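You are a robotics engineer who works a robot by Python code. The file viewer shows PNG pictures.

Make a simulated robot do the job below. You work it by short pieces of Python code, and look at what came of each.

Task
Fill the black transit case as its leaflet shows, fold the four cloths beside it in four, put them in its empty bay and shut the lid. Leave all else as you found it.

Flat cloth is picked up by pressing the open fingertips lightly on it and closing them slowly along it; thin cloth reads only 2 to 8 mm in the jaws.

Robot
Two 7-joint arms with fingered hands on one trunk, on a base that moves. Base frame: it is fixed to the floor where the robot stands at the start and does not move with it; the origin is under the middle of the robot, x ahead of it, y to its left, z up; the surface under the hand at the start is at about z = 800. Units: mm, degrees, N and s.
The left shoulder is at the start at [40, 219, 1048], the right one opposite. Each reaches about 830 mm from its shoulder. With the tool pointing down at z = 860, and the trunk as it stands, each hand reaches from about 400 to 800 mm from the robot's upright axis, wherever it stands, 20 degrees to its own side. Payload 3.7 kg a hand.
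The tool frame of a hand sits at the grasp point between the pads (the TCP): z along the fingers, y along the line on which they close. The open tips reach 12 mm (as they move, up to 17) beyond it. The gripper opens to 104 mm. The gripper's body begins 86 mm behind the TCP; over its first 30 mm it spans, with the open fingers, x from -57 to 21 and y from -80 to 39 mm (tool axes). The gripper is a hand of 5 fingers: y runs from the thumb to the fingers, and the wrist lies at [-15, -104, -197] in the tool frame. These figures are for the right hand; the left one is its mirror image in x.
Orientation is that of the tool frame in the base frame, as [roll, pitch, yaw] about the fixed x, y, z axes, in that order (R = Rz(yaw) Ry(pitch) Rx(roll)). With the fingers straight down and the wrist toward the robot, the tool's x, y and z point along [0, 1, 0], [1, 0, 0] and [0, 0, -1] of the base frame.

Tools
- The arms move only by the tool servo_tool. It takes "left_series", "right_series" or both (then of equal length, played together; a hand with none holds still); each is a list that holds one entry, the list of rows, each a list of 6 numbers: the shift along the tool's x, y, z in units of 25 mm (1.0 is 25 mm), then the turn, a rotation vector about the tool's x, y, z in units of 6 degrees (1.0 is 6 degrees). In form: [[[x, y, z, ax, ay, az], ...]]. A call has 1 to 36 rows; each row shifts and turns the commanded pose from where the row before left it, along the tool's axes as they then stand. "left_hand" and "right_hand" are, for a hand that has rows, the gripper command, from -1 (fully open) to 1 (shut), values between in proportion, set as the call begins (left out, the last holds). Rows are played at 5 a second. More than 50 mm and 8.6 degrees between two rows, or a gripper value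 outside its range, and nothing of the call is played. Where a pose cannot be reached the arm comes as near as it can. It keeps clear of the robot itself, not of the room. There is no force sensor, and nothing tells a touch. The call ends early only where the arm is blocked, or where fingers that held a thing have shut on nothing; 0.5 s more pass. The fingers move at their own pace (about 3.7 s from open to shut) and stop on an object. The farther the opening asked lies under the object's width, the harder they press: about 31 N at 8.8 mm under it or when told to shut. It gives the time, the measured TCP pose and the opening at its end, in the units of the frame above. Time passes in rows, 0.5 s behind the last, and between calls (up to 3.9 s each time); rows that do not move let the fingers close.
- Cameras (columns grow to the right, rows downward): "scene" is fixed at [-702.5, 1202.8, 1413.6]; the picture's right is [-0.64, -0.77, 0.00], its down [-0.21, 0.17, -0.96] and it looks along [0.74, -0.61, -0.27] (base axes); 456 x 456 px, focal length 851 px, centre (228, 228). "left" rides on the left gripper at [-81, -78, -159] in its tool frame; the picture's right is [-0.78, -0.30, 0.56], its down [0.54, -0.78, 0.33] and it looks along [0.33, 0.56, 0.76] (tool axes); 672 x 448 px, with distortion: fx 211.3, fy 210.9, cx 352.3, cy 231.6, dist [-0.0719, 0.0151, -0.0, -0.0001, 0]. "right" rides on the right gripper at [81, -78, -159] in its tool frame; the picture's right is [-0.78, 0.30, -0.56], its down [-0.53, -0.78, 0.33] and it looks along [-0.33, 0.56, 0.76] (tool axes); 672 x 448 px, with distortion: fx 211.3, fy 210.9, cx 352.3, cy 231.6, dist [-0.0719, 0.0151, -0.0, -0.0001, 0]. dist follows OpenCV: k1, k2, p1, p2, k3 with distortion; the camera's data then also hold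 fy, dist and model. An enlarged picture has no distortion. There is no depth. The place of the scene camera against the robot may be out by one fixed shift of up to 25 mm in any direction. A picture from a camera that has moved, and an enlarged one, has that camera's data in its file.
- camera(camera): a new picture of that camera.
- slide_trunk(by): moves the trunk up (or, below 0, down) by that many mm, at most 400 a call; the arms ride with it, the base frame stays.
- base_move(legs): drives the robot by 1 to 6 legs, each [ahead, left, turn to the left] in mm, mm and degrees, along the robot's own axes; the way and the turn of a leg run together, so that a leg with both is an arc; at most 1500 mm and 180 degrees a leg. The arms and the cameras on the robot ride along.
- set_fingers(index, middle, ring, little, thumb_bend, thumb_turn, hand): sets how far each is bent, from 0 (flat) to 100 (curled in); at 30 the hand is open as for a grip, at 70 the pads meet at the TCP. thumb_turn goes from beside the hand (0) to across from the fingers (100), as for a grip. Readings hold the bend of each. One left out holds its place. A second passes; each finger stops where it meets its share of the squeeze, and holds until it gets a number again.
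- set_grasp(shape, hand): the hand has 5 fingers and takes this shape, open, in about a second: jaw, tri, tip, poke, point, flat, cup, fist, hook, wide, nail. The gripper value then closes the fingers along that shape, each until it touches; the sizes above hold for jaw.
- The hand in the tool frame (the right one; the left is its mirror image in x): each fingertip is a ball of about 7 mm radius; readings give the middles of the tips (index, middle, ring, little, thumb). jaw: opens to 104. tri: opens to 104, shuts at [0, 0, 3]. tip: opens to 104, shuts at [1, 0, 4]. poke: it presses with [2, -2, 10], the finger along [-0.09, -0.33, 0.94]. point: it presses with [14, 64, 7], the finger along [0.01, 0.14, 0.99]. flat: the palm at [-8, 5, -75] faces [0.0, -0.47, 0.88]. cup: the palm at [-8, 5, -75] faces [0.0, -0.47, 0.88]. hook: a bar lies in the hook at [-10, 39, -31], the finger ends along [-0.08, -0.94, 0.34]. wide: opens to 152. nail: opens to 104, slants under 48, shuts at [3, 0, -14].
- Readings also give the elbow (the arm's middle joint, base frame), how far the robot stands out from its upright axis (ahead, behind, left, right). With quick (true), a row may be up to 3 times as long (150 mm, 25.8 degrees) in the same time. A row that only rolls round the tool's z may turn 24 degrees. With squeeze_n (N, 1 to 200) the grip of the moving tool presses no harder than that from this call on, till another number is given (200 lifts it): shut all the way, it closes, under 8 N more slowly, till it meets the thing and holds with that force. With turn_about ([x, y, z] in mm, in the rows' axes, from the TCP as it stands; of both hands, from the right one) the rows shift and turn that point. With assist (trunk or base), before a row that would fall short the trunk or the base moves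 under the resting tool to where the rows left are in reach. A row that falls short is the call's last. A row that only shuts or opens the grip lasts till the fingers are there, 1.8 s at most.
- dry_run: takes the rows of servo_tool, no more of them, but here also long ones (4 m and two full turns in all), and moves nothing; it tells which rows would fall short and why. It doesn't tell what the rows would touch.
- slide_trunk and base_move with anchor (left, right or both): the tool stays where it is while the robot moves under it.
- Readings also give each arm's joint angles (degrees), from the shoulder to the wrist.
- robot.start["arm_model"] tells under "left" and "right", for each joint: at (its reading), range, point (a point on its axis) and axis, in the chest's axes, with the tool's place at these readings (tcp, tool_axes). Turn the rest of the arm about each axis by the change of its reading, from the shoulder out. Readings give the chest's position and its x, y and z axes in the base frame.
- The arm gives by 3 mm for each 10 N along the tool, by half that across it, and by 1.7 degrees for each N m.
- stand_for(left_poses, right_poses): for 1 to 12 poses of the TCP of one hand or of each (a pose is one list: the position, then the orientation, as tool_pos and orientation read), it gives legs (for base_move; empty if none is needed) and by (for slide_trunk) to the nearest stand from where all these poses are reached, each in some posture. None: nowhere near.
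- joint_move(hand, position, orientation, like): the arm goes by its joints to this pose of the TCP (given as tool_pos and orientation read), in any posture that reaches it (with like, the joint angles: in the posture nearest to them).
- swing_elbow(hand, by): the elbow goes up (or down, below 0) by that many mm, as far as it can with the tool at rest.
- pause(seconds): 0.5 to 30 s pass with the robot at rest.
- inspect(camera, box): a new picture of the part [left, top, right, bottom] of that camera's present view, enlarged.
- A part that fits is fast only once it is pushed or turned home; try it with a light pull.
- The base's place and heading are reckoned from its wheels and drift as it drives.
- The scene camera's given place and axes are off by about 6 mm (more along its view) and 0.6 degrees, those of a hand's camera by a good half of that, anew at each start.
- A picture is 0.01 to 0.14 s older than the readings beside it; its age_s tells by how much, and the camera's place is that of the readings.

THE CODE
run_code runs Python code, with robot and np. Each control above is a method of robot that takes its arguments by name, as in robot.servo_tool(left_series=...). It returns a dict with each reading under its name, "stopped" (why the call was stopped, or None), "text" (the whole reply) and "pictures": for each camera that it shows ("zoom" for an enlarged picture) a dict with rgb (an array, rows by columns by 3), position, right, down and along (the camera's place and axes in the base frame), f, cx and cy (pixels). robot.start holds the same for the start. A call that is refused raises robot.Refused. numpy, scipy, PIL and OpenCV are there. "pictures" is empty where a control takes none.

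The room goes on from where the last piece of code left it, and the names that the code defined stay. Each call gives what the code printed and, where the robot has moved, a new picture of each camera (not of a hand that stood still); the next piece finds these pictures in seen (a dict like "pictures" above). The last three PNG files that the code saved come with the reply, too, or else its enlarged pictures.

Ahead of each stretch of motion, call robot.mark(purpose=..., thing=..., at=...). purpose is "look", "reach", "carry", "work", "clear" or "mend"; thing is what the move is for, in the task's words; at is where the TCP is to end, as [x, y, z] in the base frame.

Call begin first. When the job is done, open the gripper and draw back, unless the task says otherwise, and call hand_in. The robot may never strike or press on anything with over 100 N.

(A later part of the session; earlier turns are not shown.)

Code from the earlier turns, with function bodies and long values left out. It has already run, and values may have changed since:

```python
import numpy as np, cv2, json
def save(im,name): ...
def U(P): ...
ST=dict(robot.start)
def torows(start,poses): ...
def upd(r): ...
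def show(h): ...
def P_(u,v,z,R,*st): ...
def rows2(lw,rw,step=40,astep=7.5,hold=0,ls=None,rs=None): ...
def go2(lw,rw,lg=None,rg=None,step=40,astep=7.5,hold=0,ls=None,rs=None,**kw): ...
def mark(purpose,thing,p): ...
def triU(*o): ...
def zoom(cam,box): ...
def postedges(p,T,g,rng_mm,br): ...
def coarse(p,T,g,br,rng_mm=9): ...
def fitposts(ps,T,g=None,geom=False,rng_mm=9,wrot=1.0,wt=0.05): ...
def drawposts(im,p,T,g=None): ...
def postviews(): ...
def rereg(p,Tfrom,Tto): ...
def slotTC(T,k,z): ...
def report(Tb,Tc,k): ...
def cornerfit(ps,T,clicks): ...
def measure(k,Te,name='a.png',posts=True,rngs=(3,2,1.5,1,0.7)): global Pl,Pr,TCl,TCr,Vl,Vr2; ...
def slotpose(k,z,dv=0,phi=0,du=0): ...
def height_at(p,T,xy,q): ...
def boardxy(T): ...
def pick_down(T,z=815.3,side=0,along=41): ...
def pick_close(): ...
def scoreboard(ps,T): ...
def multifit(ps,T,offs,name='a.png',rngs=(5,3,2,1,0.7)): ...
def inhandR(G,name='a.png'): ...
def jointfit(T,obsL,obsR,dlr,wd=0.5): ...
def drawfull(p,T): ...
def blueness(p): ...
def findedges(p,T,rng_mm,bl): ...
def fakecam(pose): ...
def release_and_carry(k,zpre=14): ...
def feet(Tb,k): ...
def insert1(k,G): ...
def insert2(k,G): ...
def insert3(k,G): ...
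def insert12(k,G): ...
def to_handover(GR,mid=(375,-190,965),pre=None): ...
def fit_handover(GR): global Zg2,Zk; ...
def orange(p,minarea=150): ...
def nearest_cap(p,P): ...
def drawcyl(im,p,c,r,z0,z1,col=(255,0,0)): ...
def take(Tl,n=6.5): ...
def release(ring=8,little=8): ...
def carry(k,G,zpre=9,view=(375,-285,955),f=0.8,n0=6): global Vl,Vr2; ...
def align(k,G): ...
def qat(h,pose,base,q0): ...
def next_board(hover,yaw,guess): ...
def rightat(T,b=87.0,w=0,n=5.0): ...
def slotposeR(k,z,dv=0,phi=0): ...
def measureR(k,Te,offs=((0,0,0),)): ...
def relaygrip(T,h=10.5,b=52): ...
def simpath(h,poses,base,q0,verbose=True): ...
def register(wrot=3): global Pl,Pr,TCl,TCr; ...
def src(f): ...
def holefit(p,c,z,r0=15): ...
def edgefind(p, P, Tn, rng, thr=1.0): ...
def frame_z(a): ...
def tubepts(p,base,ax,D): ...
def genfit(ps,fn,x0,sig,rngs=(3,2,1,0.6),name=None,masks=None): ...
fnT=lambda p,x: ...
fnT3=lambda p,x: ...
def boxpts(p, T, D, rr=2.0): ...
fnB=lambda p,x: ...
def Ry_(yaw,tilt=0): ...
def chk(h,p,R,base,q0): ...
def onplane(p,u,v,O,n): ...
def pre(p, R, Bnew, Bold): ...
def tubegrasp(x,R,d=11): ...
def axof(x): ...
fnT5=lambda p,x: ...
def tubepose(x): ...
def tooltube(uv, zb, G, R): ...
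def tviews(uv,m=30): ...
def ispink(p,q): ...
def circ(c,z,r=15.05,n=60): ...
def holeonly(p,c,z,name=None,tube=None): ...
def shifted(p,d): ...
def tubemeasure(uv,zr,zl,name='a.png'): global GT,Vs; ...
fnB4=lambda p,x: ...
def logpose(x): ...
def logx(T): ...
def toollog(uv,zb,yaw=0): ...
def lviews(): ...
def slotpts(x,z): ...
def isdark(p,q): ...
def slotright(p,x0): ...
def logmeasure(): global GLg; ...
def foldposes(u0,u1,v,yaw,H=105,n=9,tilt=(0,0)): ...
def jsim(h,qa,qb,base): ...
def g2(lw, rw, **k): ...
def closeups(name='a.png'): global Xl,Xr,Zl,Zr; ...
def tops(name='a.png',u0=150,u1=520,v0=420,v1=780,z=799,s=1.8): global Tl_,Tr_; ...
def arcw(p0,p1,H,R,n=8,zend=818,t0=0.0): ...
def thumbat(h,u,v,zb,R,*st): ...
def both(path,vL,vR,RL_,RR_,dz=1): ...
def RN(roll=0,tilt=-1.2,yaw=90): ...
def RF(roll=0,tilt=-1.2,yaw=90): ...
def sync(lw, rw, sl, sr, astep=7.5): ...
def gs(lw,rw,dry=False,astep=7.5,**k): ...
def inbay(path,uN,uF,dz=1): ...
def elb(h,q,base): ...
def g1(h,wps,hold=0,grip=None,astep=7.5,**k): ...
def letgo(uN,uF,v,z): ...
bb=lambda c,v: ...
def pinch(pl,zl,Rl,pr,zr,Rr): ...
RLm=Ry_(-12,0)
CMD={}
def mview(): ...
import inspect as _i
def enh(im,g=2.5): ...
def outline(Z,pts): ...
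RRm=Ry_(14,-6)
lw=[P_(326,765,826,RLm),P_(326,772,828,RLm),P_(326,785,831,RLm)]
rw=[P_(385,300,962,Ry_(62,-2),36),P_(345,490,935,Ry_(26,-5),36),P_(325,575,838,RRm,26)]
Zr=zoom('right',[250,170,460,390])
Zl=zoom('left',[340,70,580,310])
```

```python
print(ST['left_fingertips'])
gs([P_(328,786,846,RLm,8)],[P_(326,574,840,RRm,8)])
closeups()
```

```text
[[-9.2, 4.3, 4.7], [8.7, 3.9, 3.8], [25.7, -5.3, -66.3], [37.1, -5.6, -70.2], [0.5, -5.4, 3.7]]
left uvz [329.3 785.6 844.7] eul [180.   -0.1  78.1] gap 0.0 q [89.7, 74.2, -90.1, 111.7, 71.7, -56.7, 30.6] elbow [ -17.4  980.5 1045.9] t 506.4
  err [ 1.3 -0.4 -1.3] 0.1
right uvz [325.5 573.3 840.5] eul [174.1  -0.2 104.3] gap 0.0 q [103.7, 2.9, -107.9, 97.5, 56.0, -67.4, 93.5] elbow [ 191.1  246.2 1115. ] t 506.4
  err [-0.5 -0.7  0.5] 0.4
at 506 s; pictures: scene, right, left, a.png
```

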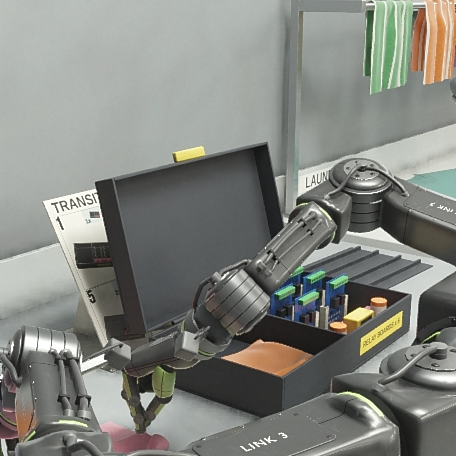

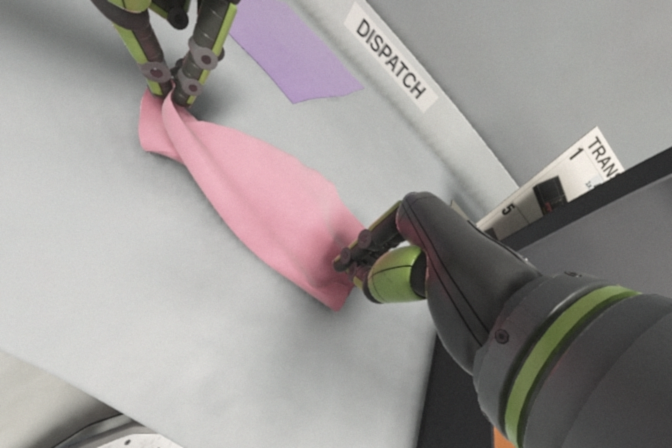

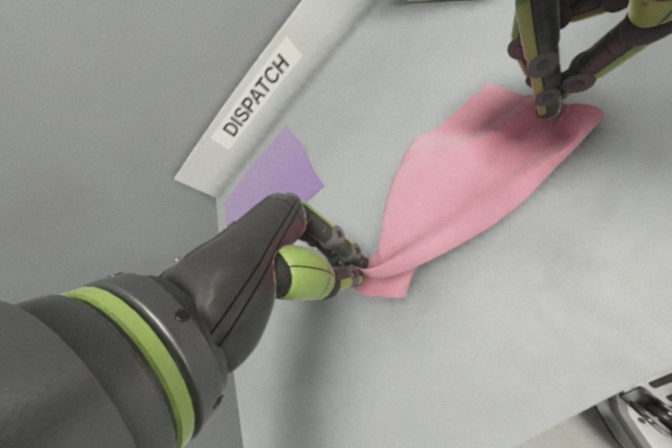

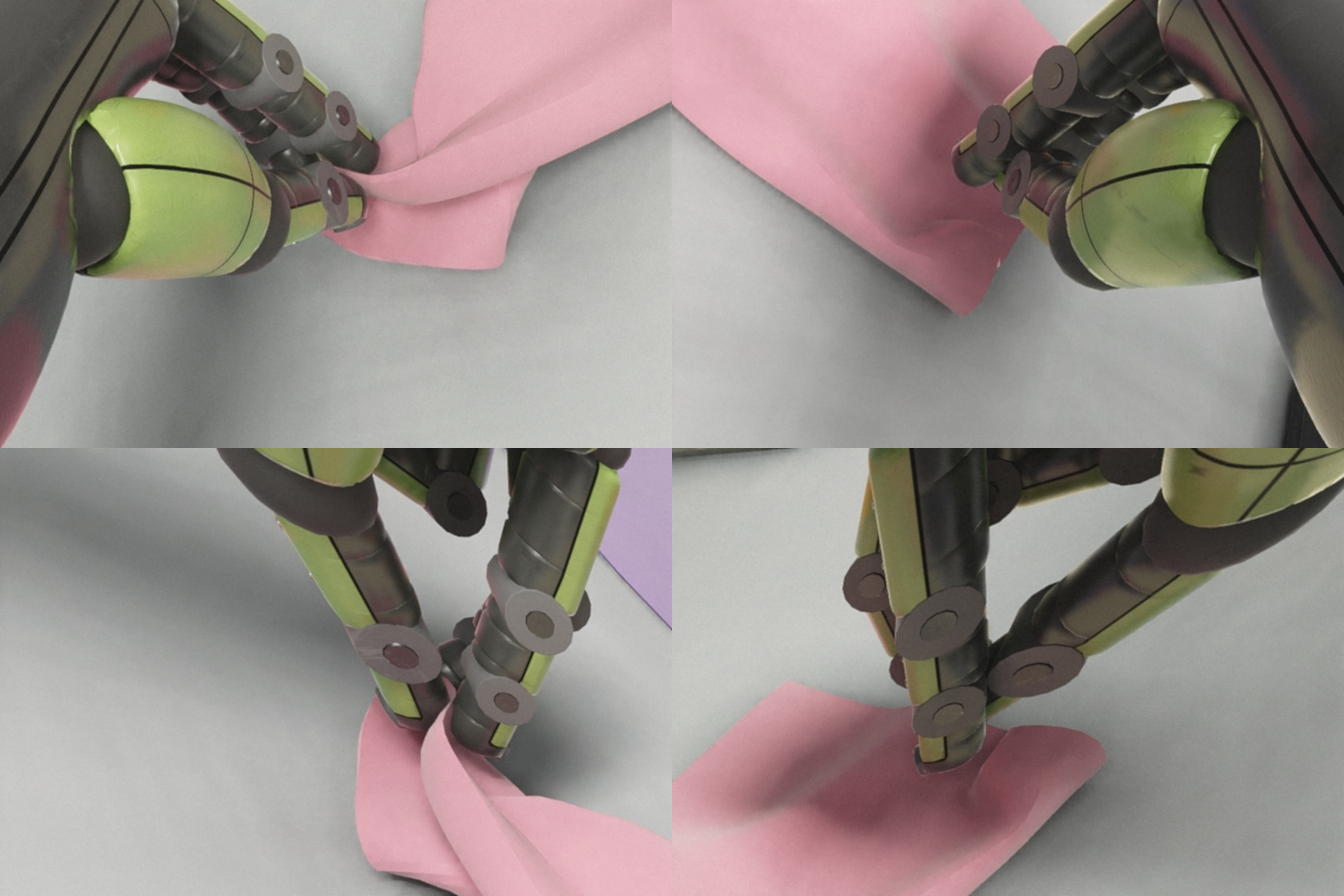

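```python
tops('a.png',u0=220,u1=520,v0=480,v1=860,z=802,s=1.8)
Zr=zoom('right',[270,180,420,330]);Zl=zoom('left',[470,60,630,200]);save(np.hstack([Zl['rgb'],Zr['rgb']]),'b.png')
print(ST['right_fingertips'])
Zs=zoom('scene',[90,380,190,456]);save(Zs['rgb'],'c.png')
```

```text
[[10.9, -0.1, 3.1], [-10.8, 3.5, 3.8], [-25.0, -6.1, -62.1], [-36.5, -6.5, -67.4], [-0.6, 3.5, -0.5]]
at 506 s; pictures: a.png, b.png, c.png
```

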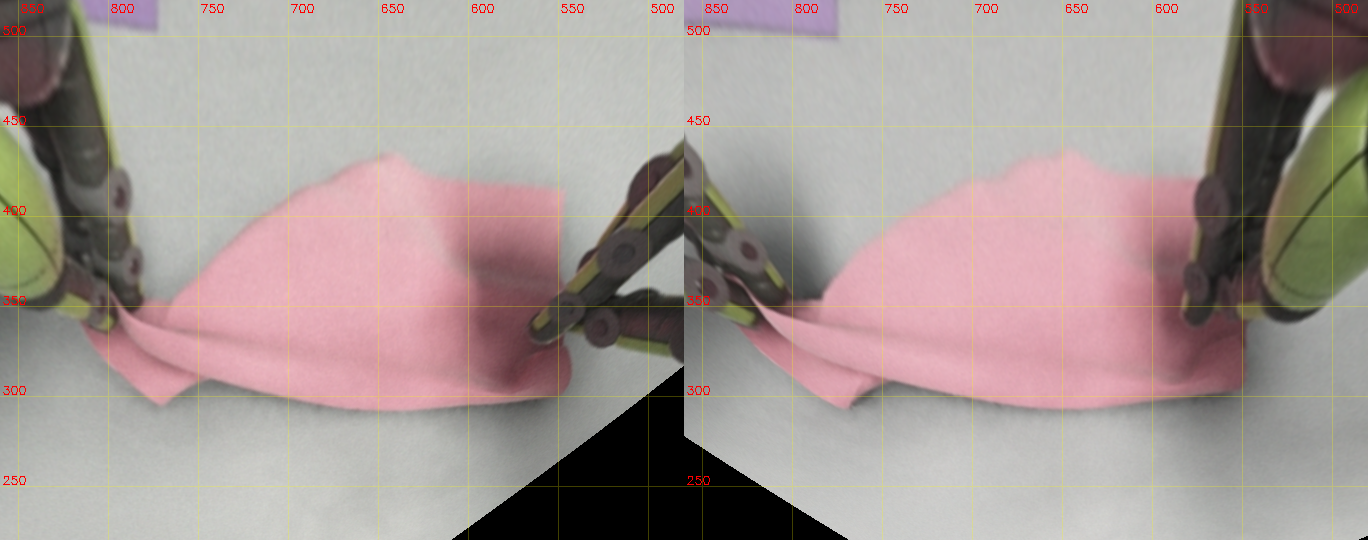

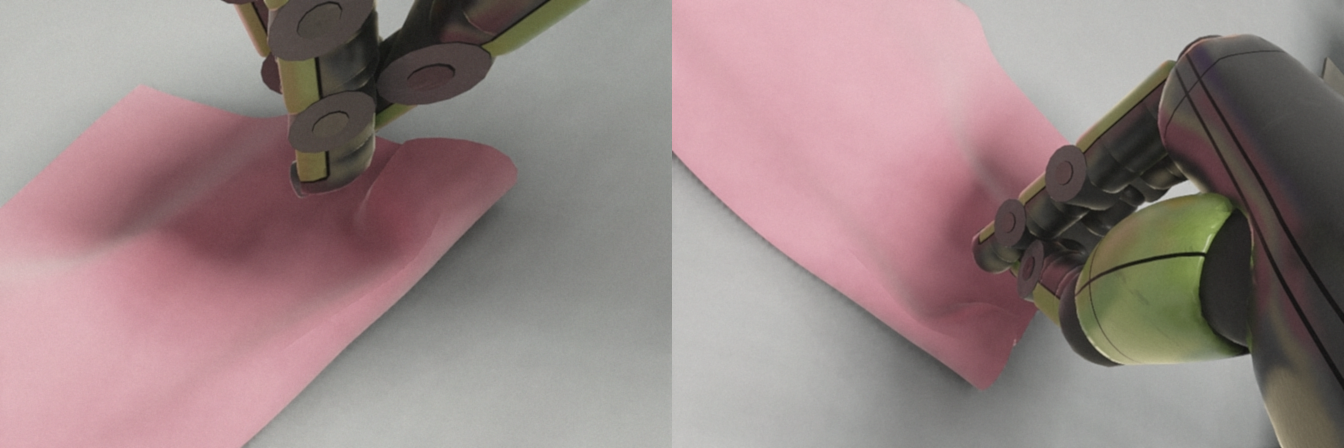

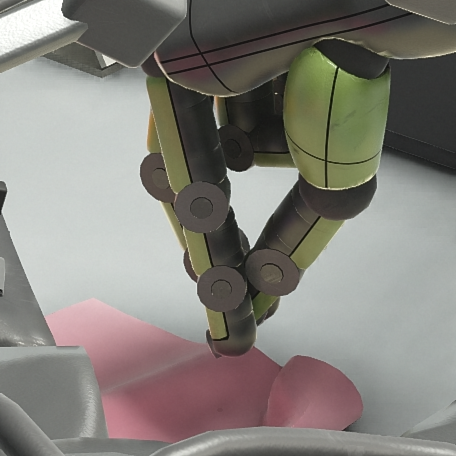

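```python
RRm=Ry_(14,0.3)
mark('mend','pink cloth',(329,570,813))
g1('right',[P_(327,573,839,Ry_(14,-3))]*2+[P_(329,571,836,RRm)]*3,grip=0.36)
print(ST['right_fingertips'])
tops('a.png',u0=260,u1=440,v0=510,v1=700,z=805,s=3)
```

```text
right uvz [328.5 570.5 836.8] eul [-179.8    0.   104.3] gap 33.7 q [103.6, 2.5, -107.3, 92.5, 64.7, -65.7, 86.0] elbow [ 191.5  247.9 1115.9] t 507.9
  err [-0.5 -0.5  0.8] 0.3
[[9.1, 23.6, 3.6], [-9.0, 23.3, 5.9], [-25.3, -7.3, -56.1], [-37.0, -8.6, -62.1], [-0.4, -23.9, 3.0]]
at 508 s; pictures: scene, right, a.png
```

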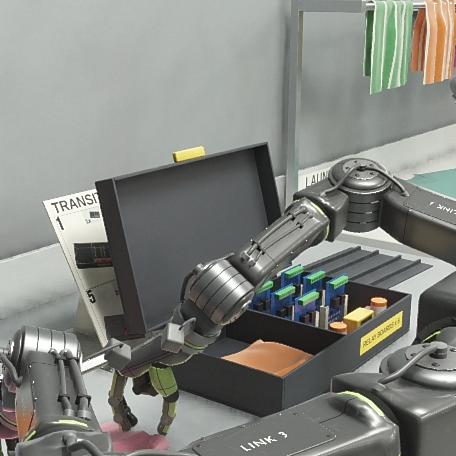

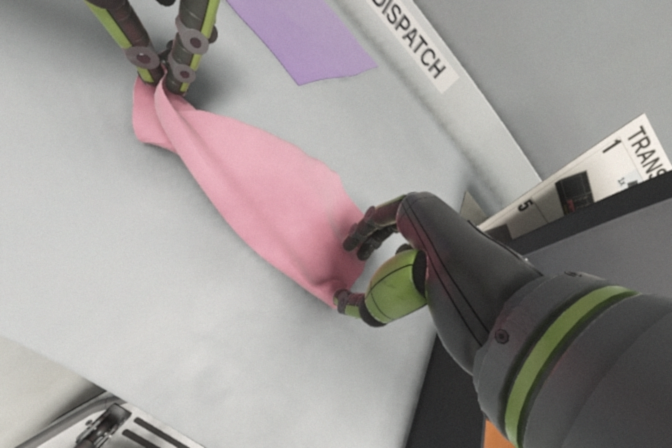

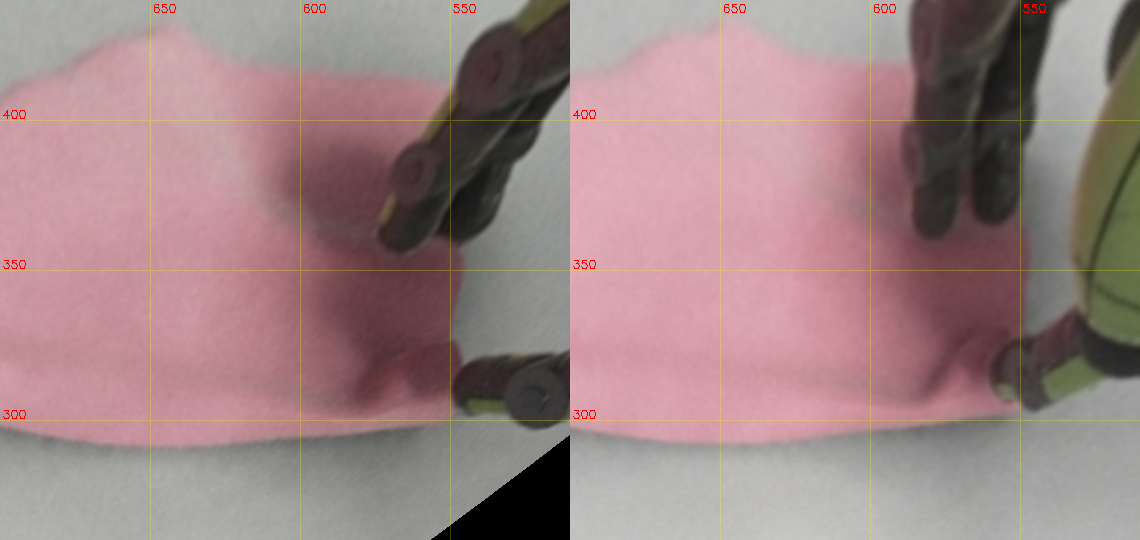

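```python
g1('right',[P_(332,570.5,818,RRm,10),P_(332,570.5,812,RRm,4)],hold=1)
print(ST['right_fingertips'])
closeups()
```

```text
right uvz [331.4 569.9 813.1] eul [-179.9    0.1  104.3] gap 34.3 q [100.9, 2.0, -108.9, 91.5, 61.7, -64.5, 87.1] elbow [ 194.3  250.4 1101.1] t 509.3
  err [-0.6 -0.6  1.1] 0.4
[[9.1, 23.6, 3.6], [-8.5, 23.4, 3.1], [-25.3, -7.3, -56.1], [-37.0, -8.6, -62.1], [-0.6, -23.7, 3.3]]
at 509 s; pictures: scene, right, a.png
```

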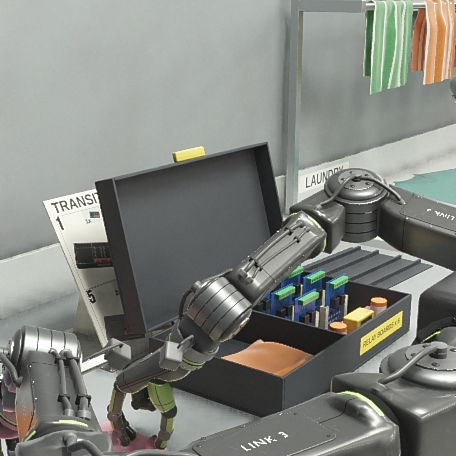

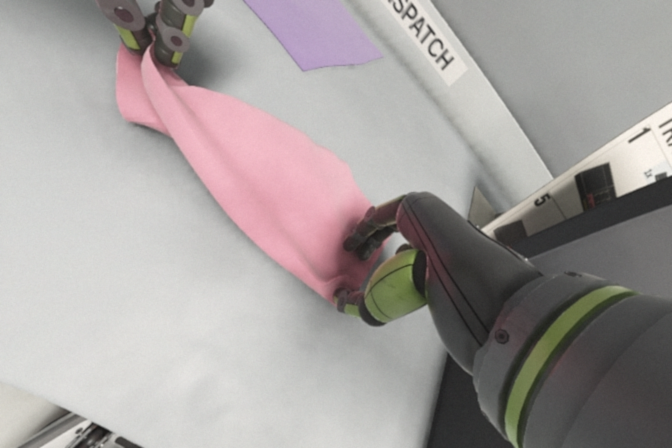

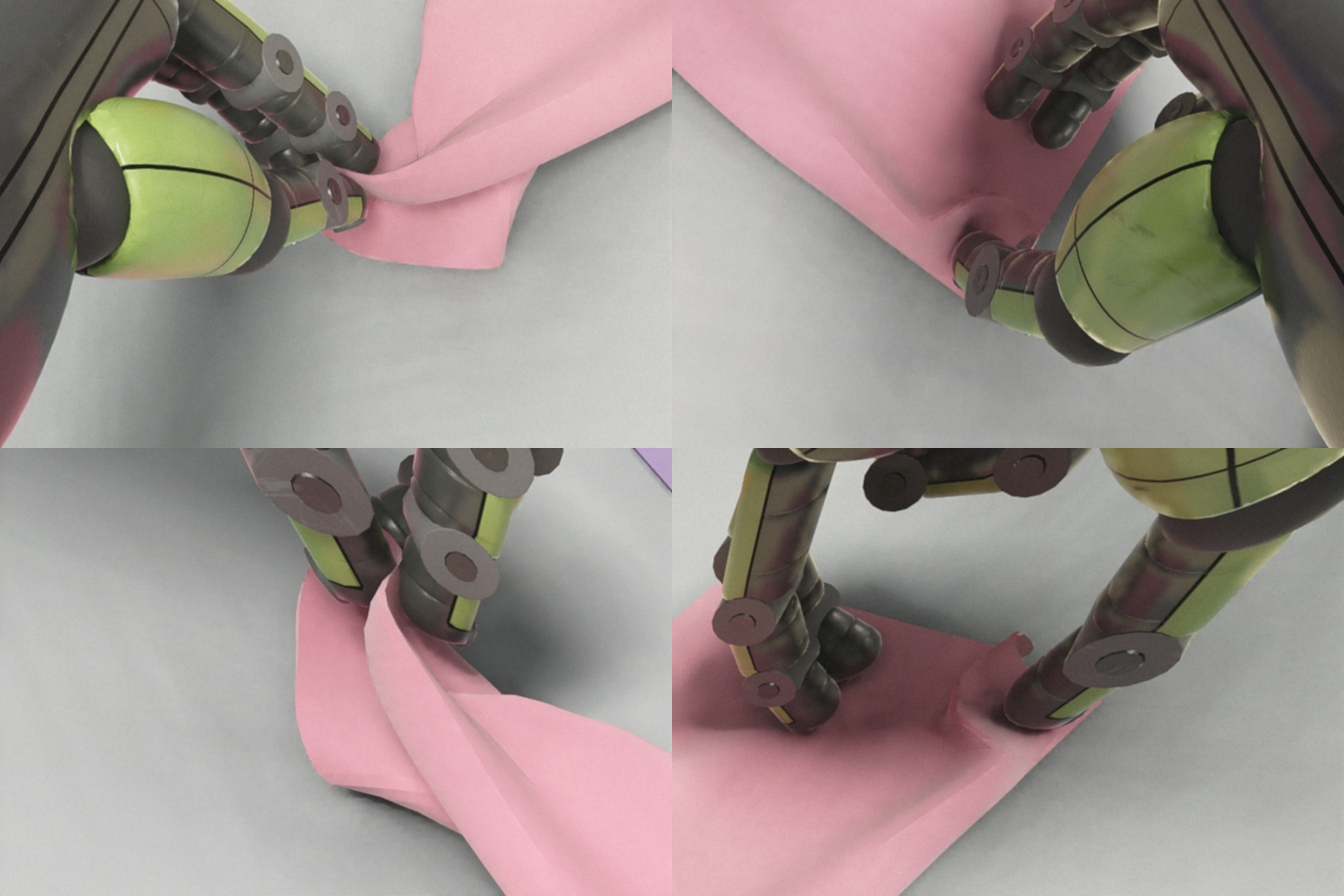

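```python
g1('right',[P_(332,570.5,809.8,RRm)]*1)
g1('right',[P_(332,570.5,809.8,RRm)]*5+[P_(332,570.5,810.8,RRm)]*5,grip=1,squeeze_n=30)
print(ST['right_fingertips'])
closeups()
```

```text
right uvz [331.4 569.8 813. ] eul [179.9   0.1 104.3] gap 33.2 q [100.9, 2.1, -108.9, 91.7, 61.3, -64.5, 87.4] elbow [ 194.2  250.3 1099.9] t 509.9
  err [-0.6 -0.7  3.2] 0.5
right uvz [331.3 569.8 812.6] eul [-179.8   -0.   104.4] gap 0.0 q [100.8, 2.1, -108.8, 91.4, 61.7, -64.4, 87.0] elbow [ 194.2  250.3 1099.9] t 513.4
  err [-0.7 -0.7  1.8] 0.4
[[9.7, 1.1, 4.2], [-9.9, -4.2, -0.1], [-25.7, -3.6, -65.9], [-37.0, -5.2, -70.8], [-0.7, -7.6, 3.0]]
at 513 s; pictures: scene, right, a.png
```

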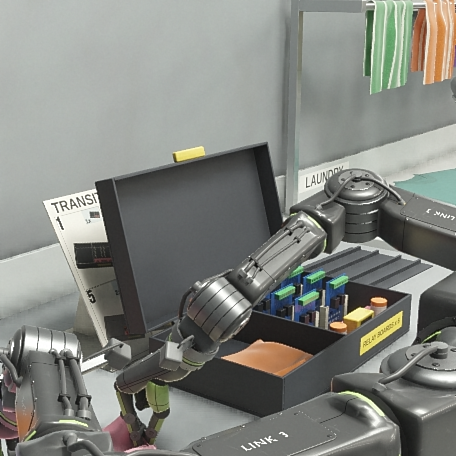

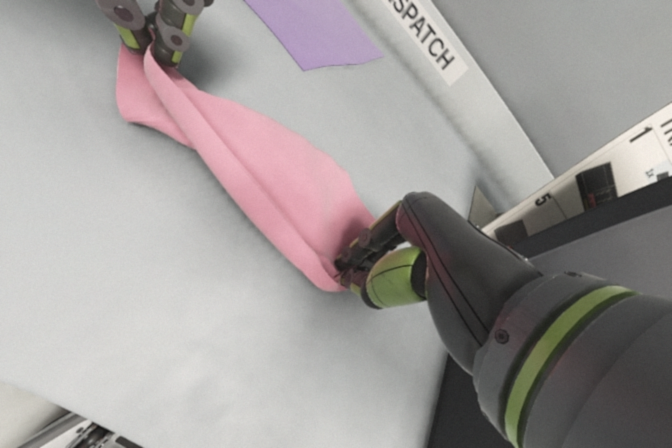

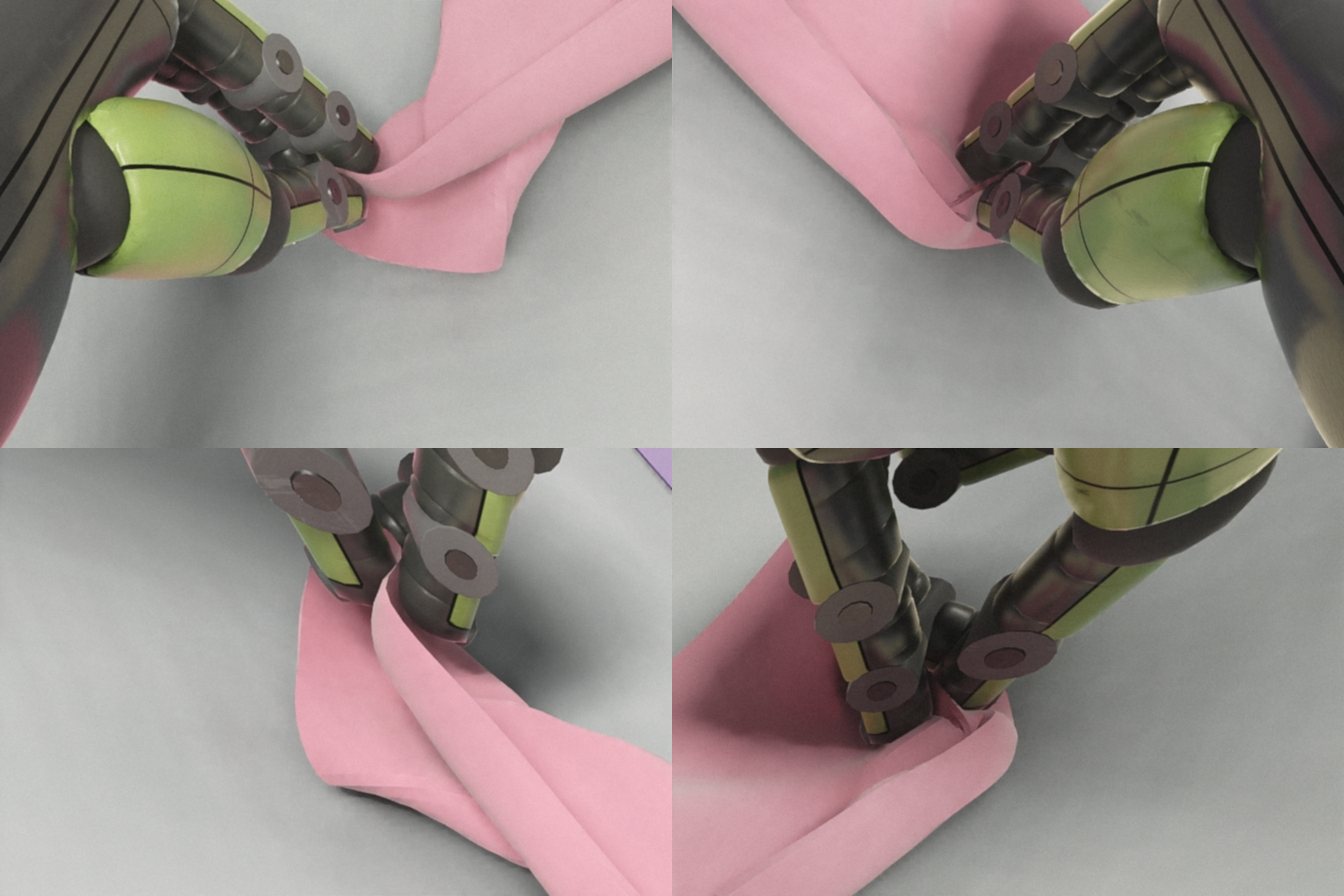

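```python
gs([P_(329,786,848,RLm,10),P_(340,786,872,RLm,14)],[P_(332,570.5,835,RRm,10),P_(340,569,872,RRm,14)])
closeups()
```

```text
left uvz [341.5 785.9 871.9] eul [180.    0.   77.7] gap 0.0 q [92.1, 72.4, -87.9, 108.6, 75.6, -60.1, 27.5] elbow [  -6.9  976.9 1052. ] t 515.0
  err [ 1.5 -0.1 -0.1] 0.3
right uvz [339.4 568.4 872.7] eul [-179.8    0.   104.3] gap 0.0 q [106.3, 3.4, -104.3, 90.3, 69.1, -67.1, 80.9] elbow [ 187.8  243.9 1131. ] t 515.0
  err [-0.6 -0.6  0.7] 0.3
at 516 s; pictures: scene, right, left, a.png
```

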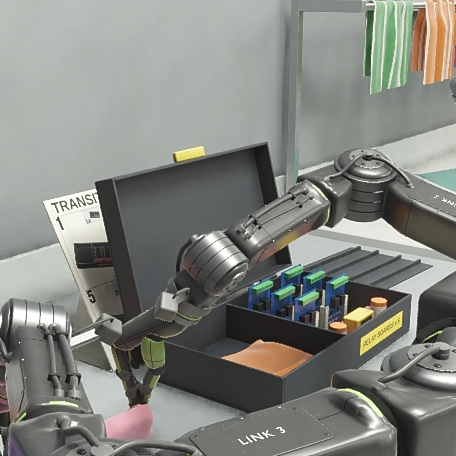

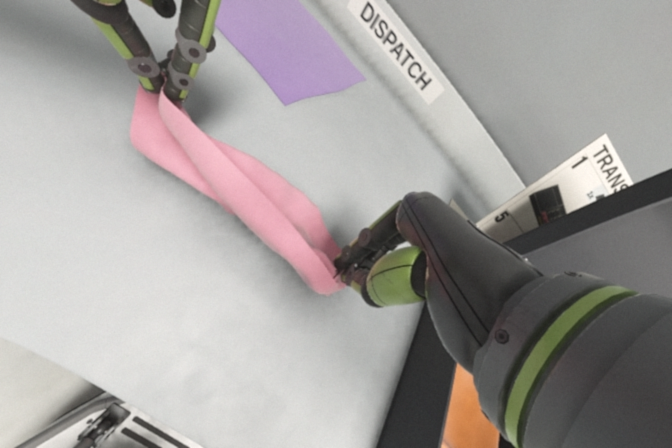

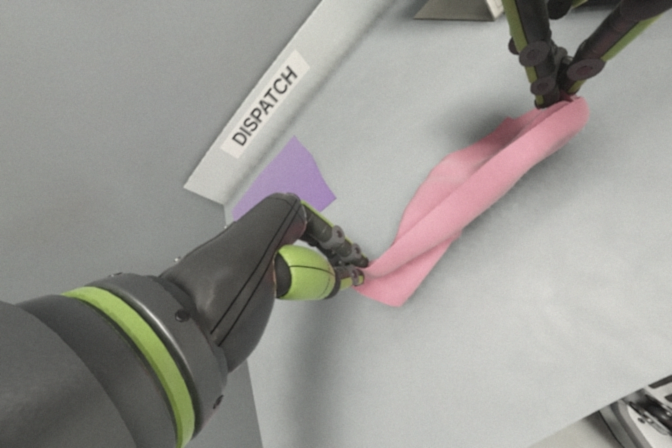

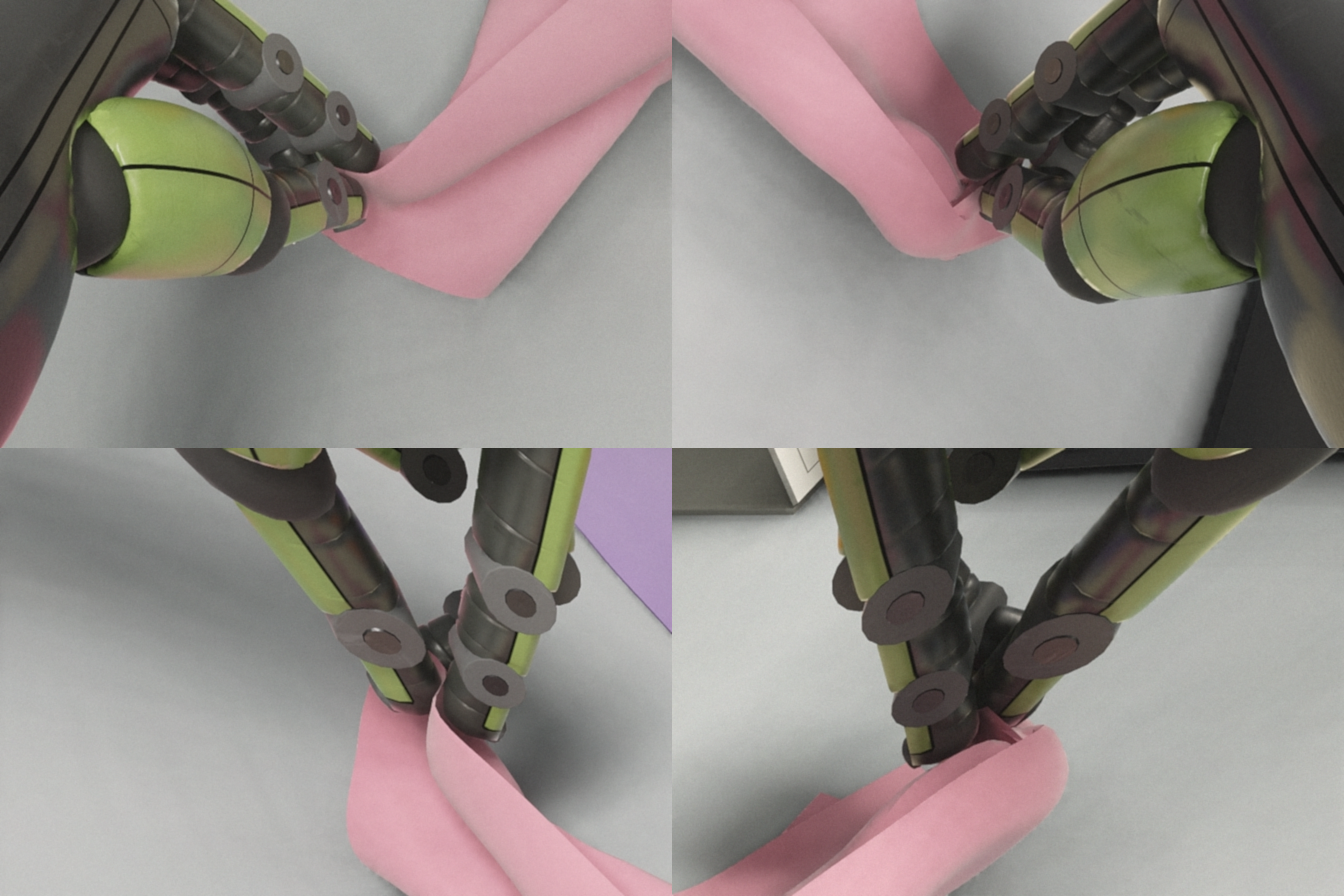

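```python
lw=[P_(380,788,925,RLm,25),P_(440,789,972,RLm,25),P_(462,789,975,RLm,20)]
rw=[P_(381,566,925,RRm,25),P_(441,564,972,RRm,25),P_(463,564,975,RRm,20)]
gs(lw,rw,hold=2)
Zl=zoom('left',[330,60,630,400]);Zr=zoom('right',[90,40,400,380]);save(np.hstack([Zl['rgb'],Zr['rgb']]),'a.png')
Zs=zoom('scene',[0,280,176,456]);save(Zs['rgb'],'b.png')
```

```text
left uvz [463.5 788.2 974.6] eul [180.    0.2  77.9] gap 0.0 q [101.3, 49.7, -83.8, 71.3, 86.0, -69.7, 10.1] elbow [  93.8  909.3 1091.1] t 519.8
  err [ 1.5 -0.8 -0.4] 0.2
right uvz [461.8 562.8 975. ] eul [-179.9    0.1  104.2] gap 0.0 q [106.5, -5.2, -93.4, 49.9, 80.4, -69.4, 44.9] elbow [ 182.9  291.5 1134.2] t 519.8
  err [-1.2 -1.2  0. ] 0.3
at 520 s; pictures: scene, right, left, a.png, b.png
```

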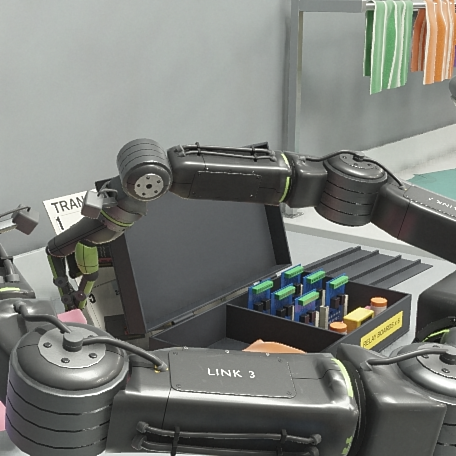

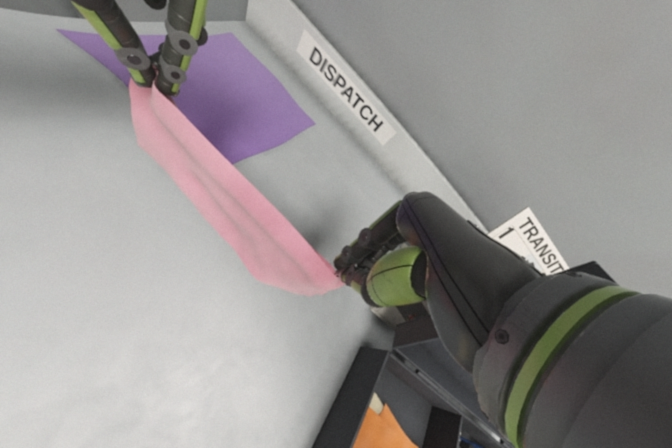

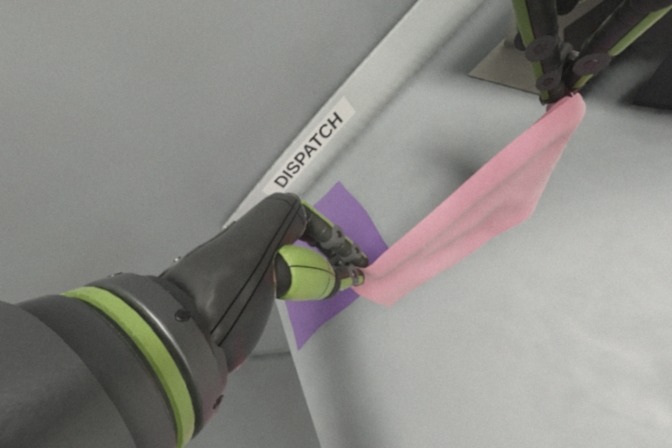

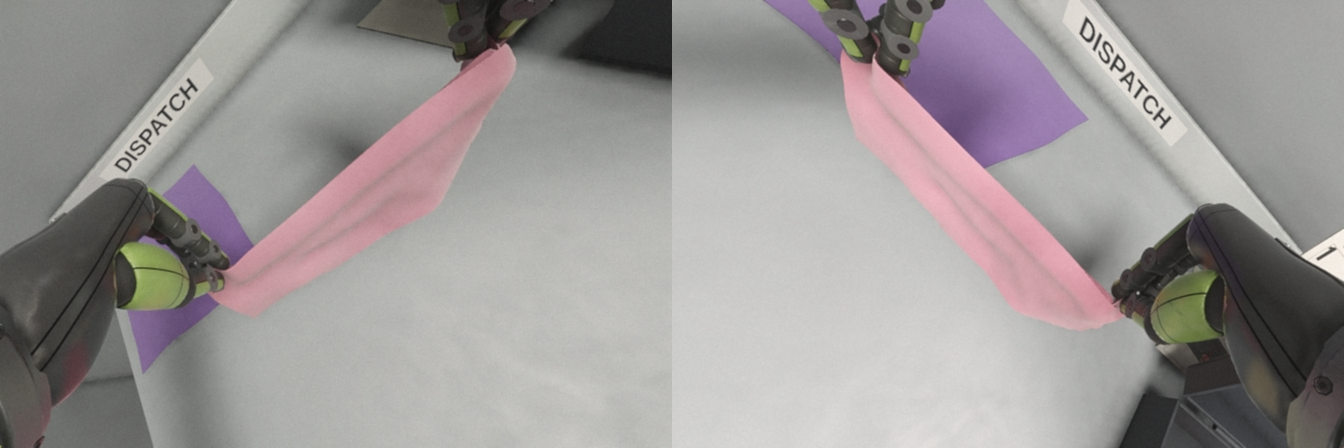

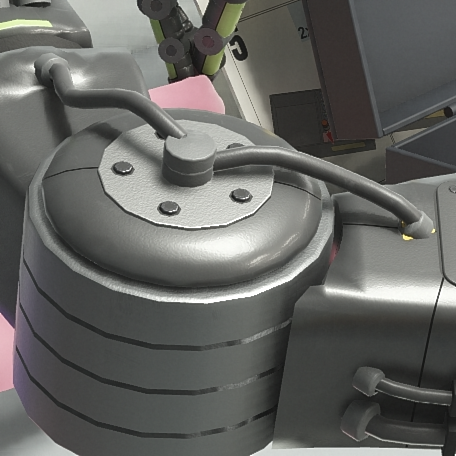

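```python
print(triU((Zl,251,316),(Zr,186,137)),triU((Zl,437,205),(Zr,340,306)))
Za=zoom('left',[345,255,435,320]);Zb=zoom('left',[480,80,600,250]);Zc=zoom('right',[110,70,200,190]);Zd=zoom('right',[235,235,355,310])
print([z['rgb'].shape for z in (Za,Zb,Zc,Zd)])
save(enh(np.vstack([np.hstack([Za['rgb'],Zb['rgb']]),np.hstack([Zc['rgb'],Zd['rgb']])]),1.8),'a.png')
```

```text
(array([454.4, 819.5, 858.3]), [2.4, 2.4]) (array([428.7, 619.8, 859.9]), [1.3, 1.3])
[(448, 672, 3), (448, 672, 3), (448, 672, 3), (448, 672, 3)]
at 521 s; pictures: a.png
```

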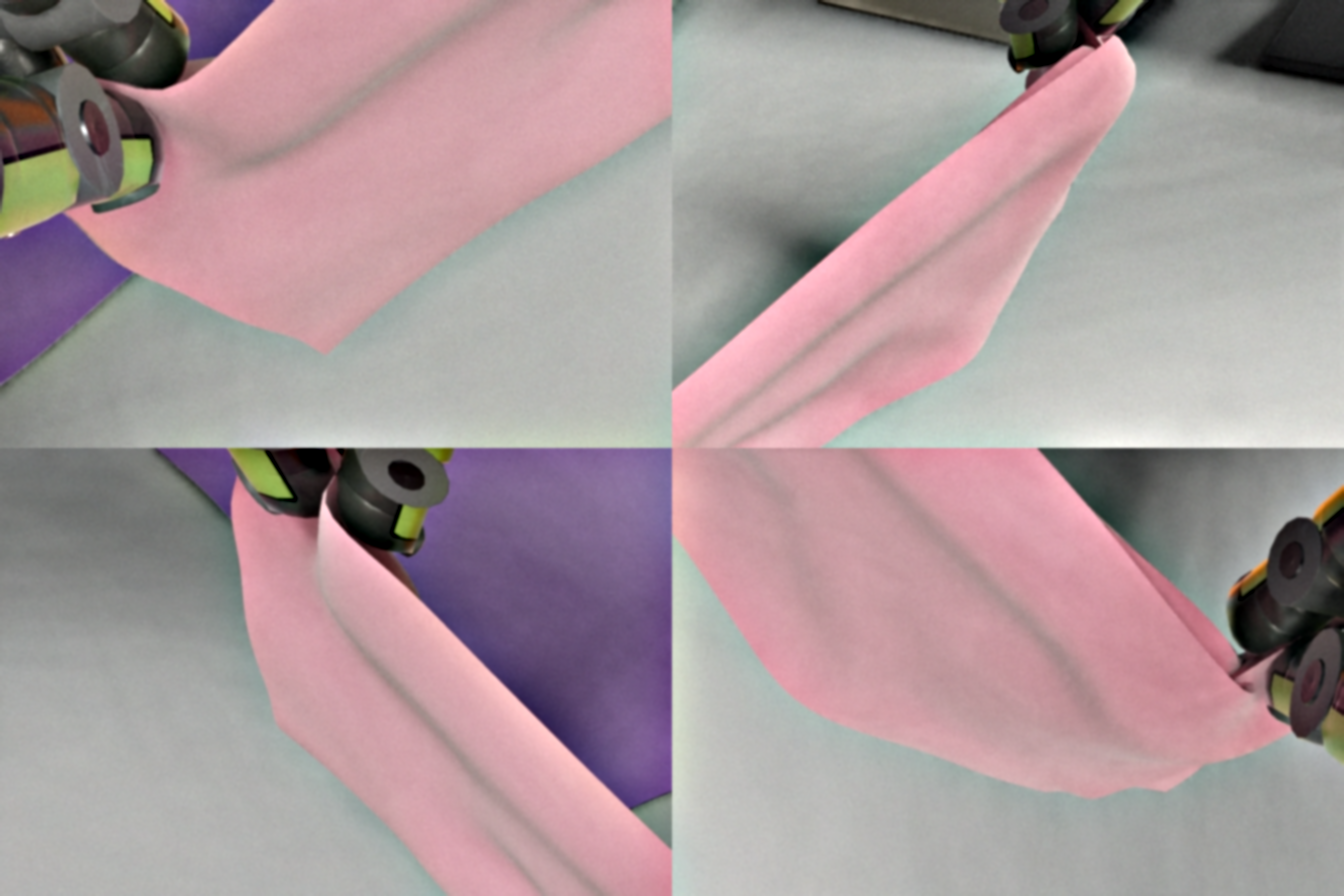

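```python
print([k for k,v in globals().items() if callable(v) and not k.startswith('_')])
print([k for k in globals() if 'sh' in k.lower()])
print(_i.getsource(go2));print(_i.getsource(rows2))
Zs=zoom('scene',[0,250,200,456]);save(Zs['rgb'],'b.png')
```

```text
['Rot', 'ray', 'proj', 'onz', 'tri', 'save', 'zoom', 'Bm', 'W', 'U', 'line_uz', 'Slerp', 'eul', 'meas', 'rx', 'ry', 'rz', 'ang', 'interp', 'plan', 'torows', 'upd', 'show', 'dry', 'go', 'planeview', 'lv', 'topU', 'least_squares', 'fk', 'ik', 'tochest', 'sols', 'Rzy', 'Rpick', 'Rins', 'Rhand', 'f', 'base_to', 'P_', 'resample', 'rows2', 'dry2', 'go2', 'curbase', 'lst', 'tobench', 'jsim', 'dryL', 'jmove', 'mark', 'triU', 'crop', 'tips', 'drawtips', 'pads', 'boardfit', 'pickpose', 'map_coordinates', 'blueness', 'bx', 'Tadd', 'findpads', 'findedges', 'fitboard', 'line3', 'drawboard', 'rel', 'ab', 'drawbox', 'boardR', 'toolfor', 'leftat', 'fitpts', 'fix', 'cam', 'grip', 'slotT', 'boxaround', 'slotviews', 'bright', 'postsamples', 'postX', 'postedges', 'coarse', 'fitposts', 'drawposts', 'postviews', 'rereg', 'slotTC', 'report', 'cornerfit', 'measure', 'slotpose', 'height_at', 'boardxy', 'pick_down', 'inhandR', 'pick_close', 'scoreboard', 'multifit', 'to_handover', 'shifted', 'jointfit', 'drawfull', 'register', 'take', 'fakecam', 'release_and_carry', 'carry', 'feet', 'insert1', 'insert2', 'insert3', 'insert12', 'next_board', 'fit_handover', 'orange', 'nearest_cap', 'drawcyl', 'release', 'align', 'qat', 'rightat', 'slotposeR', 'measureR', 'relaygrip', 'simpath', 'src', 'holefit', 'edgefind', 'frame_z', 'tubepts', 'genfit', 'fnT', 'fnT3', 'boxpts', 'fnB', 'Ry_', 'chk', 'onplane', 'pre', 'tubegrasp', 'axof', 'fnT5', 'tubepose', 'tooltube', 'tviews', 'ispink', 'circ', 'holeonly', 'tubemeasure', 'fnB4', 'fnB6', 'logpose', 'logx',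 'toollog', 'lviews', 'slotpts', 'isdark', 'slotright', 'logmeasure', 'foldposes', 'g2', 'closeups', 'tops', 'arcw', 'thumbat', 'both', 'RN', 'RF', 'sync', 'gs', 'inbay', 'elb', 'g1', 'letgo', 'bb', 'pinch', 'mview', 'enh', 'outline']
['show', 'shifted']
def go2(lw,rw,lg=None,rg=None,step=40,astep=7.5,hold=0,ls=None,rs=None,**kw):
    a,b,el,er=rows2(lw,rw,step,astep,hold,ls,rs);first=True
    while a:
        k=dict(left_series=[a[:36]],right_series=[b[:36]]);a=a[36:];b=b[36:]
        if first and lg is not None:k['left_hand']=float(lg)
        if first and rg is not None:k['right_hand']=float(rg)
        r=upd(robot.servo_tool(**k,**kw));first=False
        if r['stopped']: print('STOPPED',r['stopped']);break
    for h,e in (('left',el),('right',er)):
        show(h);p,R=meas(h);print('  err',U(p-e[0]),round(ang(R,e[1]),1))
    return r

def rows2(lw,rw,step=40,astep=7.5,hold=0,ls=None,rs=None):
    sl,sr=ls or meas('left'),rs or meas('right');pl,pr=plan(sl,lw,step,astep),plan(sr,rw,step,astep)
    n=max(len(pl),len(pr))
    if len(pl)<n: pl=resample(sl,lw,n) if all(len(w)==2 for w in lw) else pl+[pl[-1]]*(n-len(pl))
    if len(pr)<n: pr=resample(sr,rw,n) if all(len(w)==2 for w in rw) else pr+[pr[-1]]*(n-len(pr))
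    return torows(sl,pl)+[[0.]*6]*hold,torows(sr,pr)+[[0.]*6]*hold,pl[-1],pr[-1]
at 521 s; pictures: b.png
```

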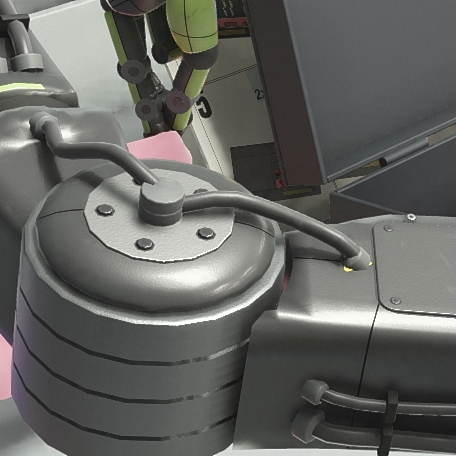

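```python
def shake(offs,pl,pr,Rl,Rr):
    L=[P_(*(np.array(pl)+o),Rl) for o in offs];R=[P_(*(np.array(pr)+o),Rr) for o in offs]
    a=torows(CMD['left'],L);b=torows(CMD['right'],R)
    r=upd(robot.servo_tool(left_series=[a],right_series=[b],quick=True));CMD['left']=L[-1];CMD['right']=R[-1]
    print(r['stopped']);show('left');show('right')
offs=[np.array(o,float) for o in [(-30,0,10),(-65,0,30),(0,0,-10),(-30,0,10),(-65,0,30),(0,0,-10),(-30,0,10),(-65,0,30),(0,0,-10),(0,0,0),(0,0,0),(0,0,0)]]
shake(offs,(462,789,975),(463,564,975),RLm,RRm)
Zl=zoom('left',[330,60,630,400]);Zr=zoom('right',[90,40,400,380]);save(enh(np.hstack([Zl['rgb'],Zr['rgb']]),1.6),'a.png')
```

```text
None
left uvz [462.6 788.3 974.7] eul [179.9   0.2  77.9] gap 0.0 q [100.6, 49.8, -82.7, 71.4, 85.4, -70.2, 10.1] elbow [  94.2  910.2 1089.1] t 524.4
right uvz [460.9 563.1 975.7] eul [-179.8    0.   104.2] gap 0.0 q [106.2, -5.2, -92.5, 49.9, 79.8, -69.9, 44.7] elbow [ 182.7  291.3 1132.9] t 524.4
at 525 s; pictures: scene, a.png
```

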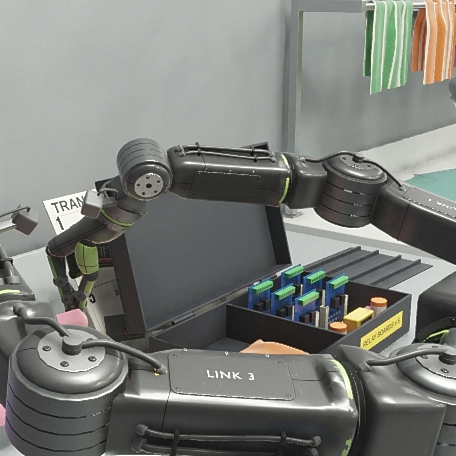

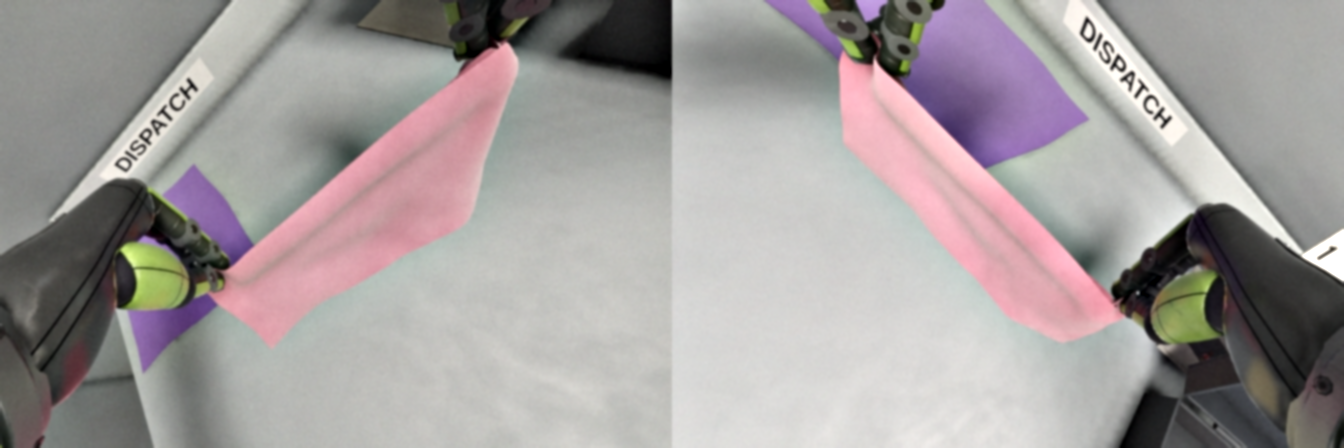

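```python
Zl=zoom('left',[330,60,630,400]);Zr=zoom('right',[90,40,400,380]);save(enh(np.hstack([Zl['rgb'],Zr['rgb']]),1.6),'a.png')
Zb=zoom('left',[480,80,600,250]);Zd=zoom('right',[235,235,355,310])
save(enh(np.hstack([Zb['rgb'],Zd['rgb']]),1.8),'b.png')
```

```text
at 530 s; pictures: a.png, b.png
```

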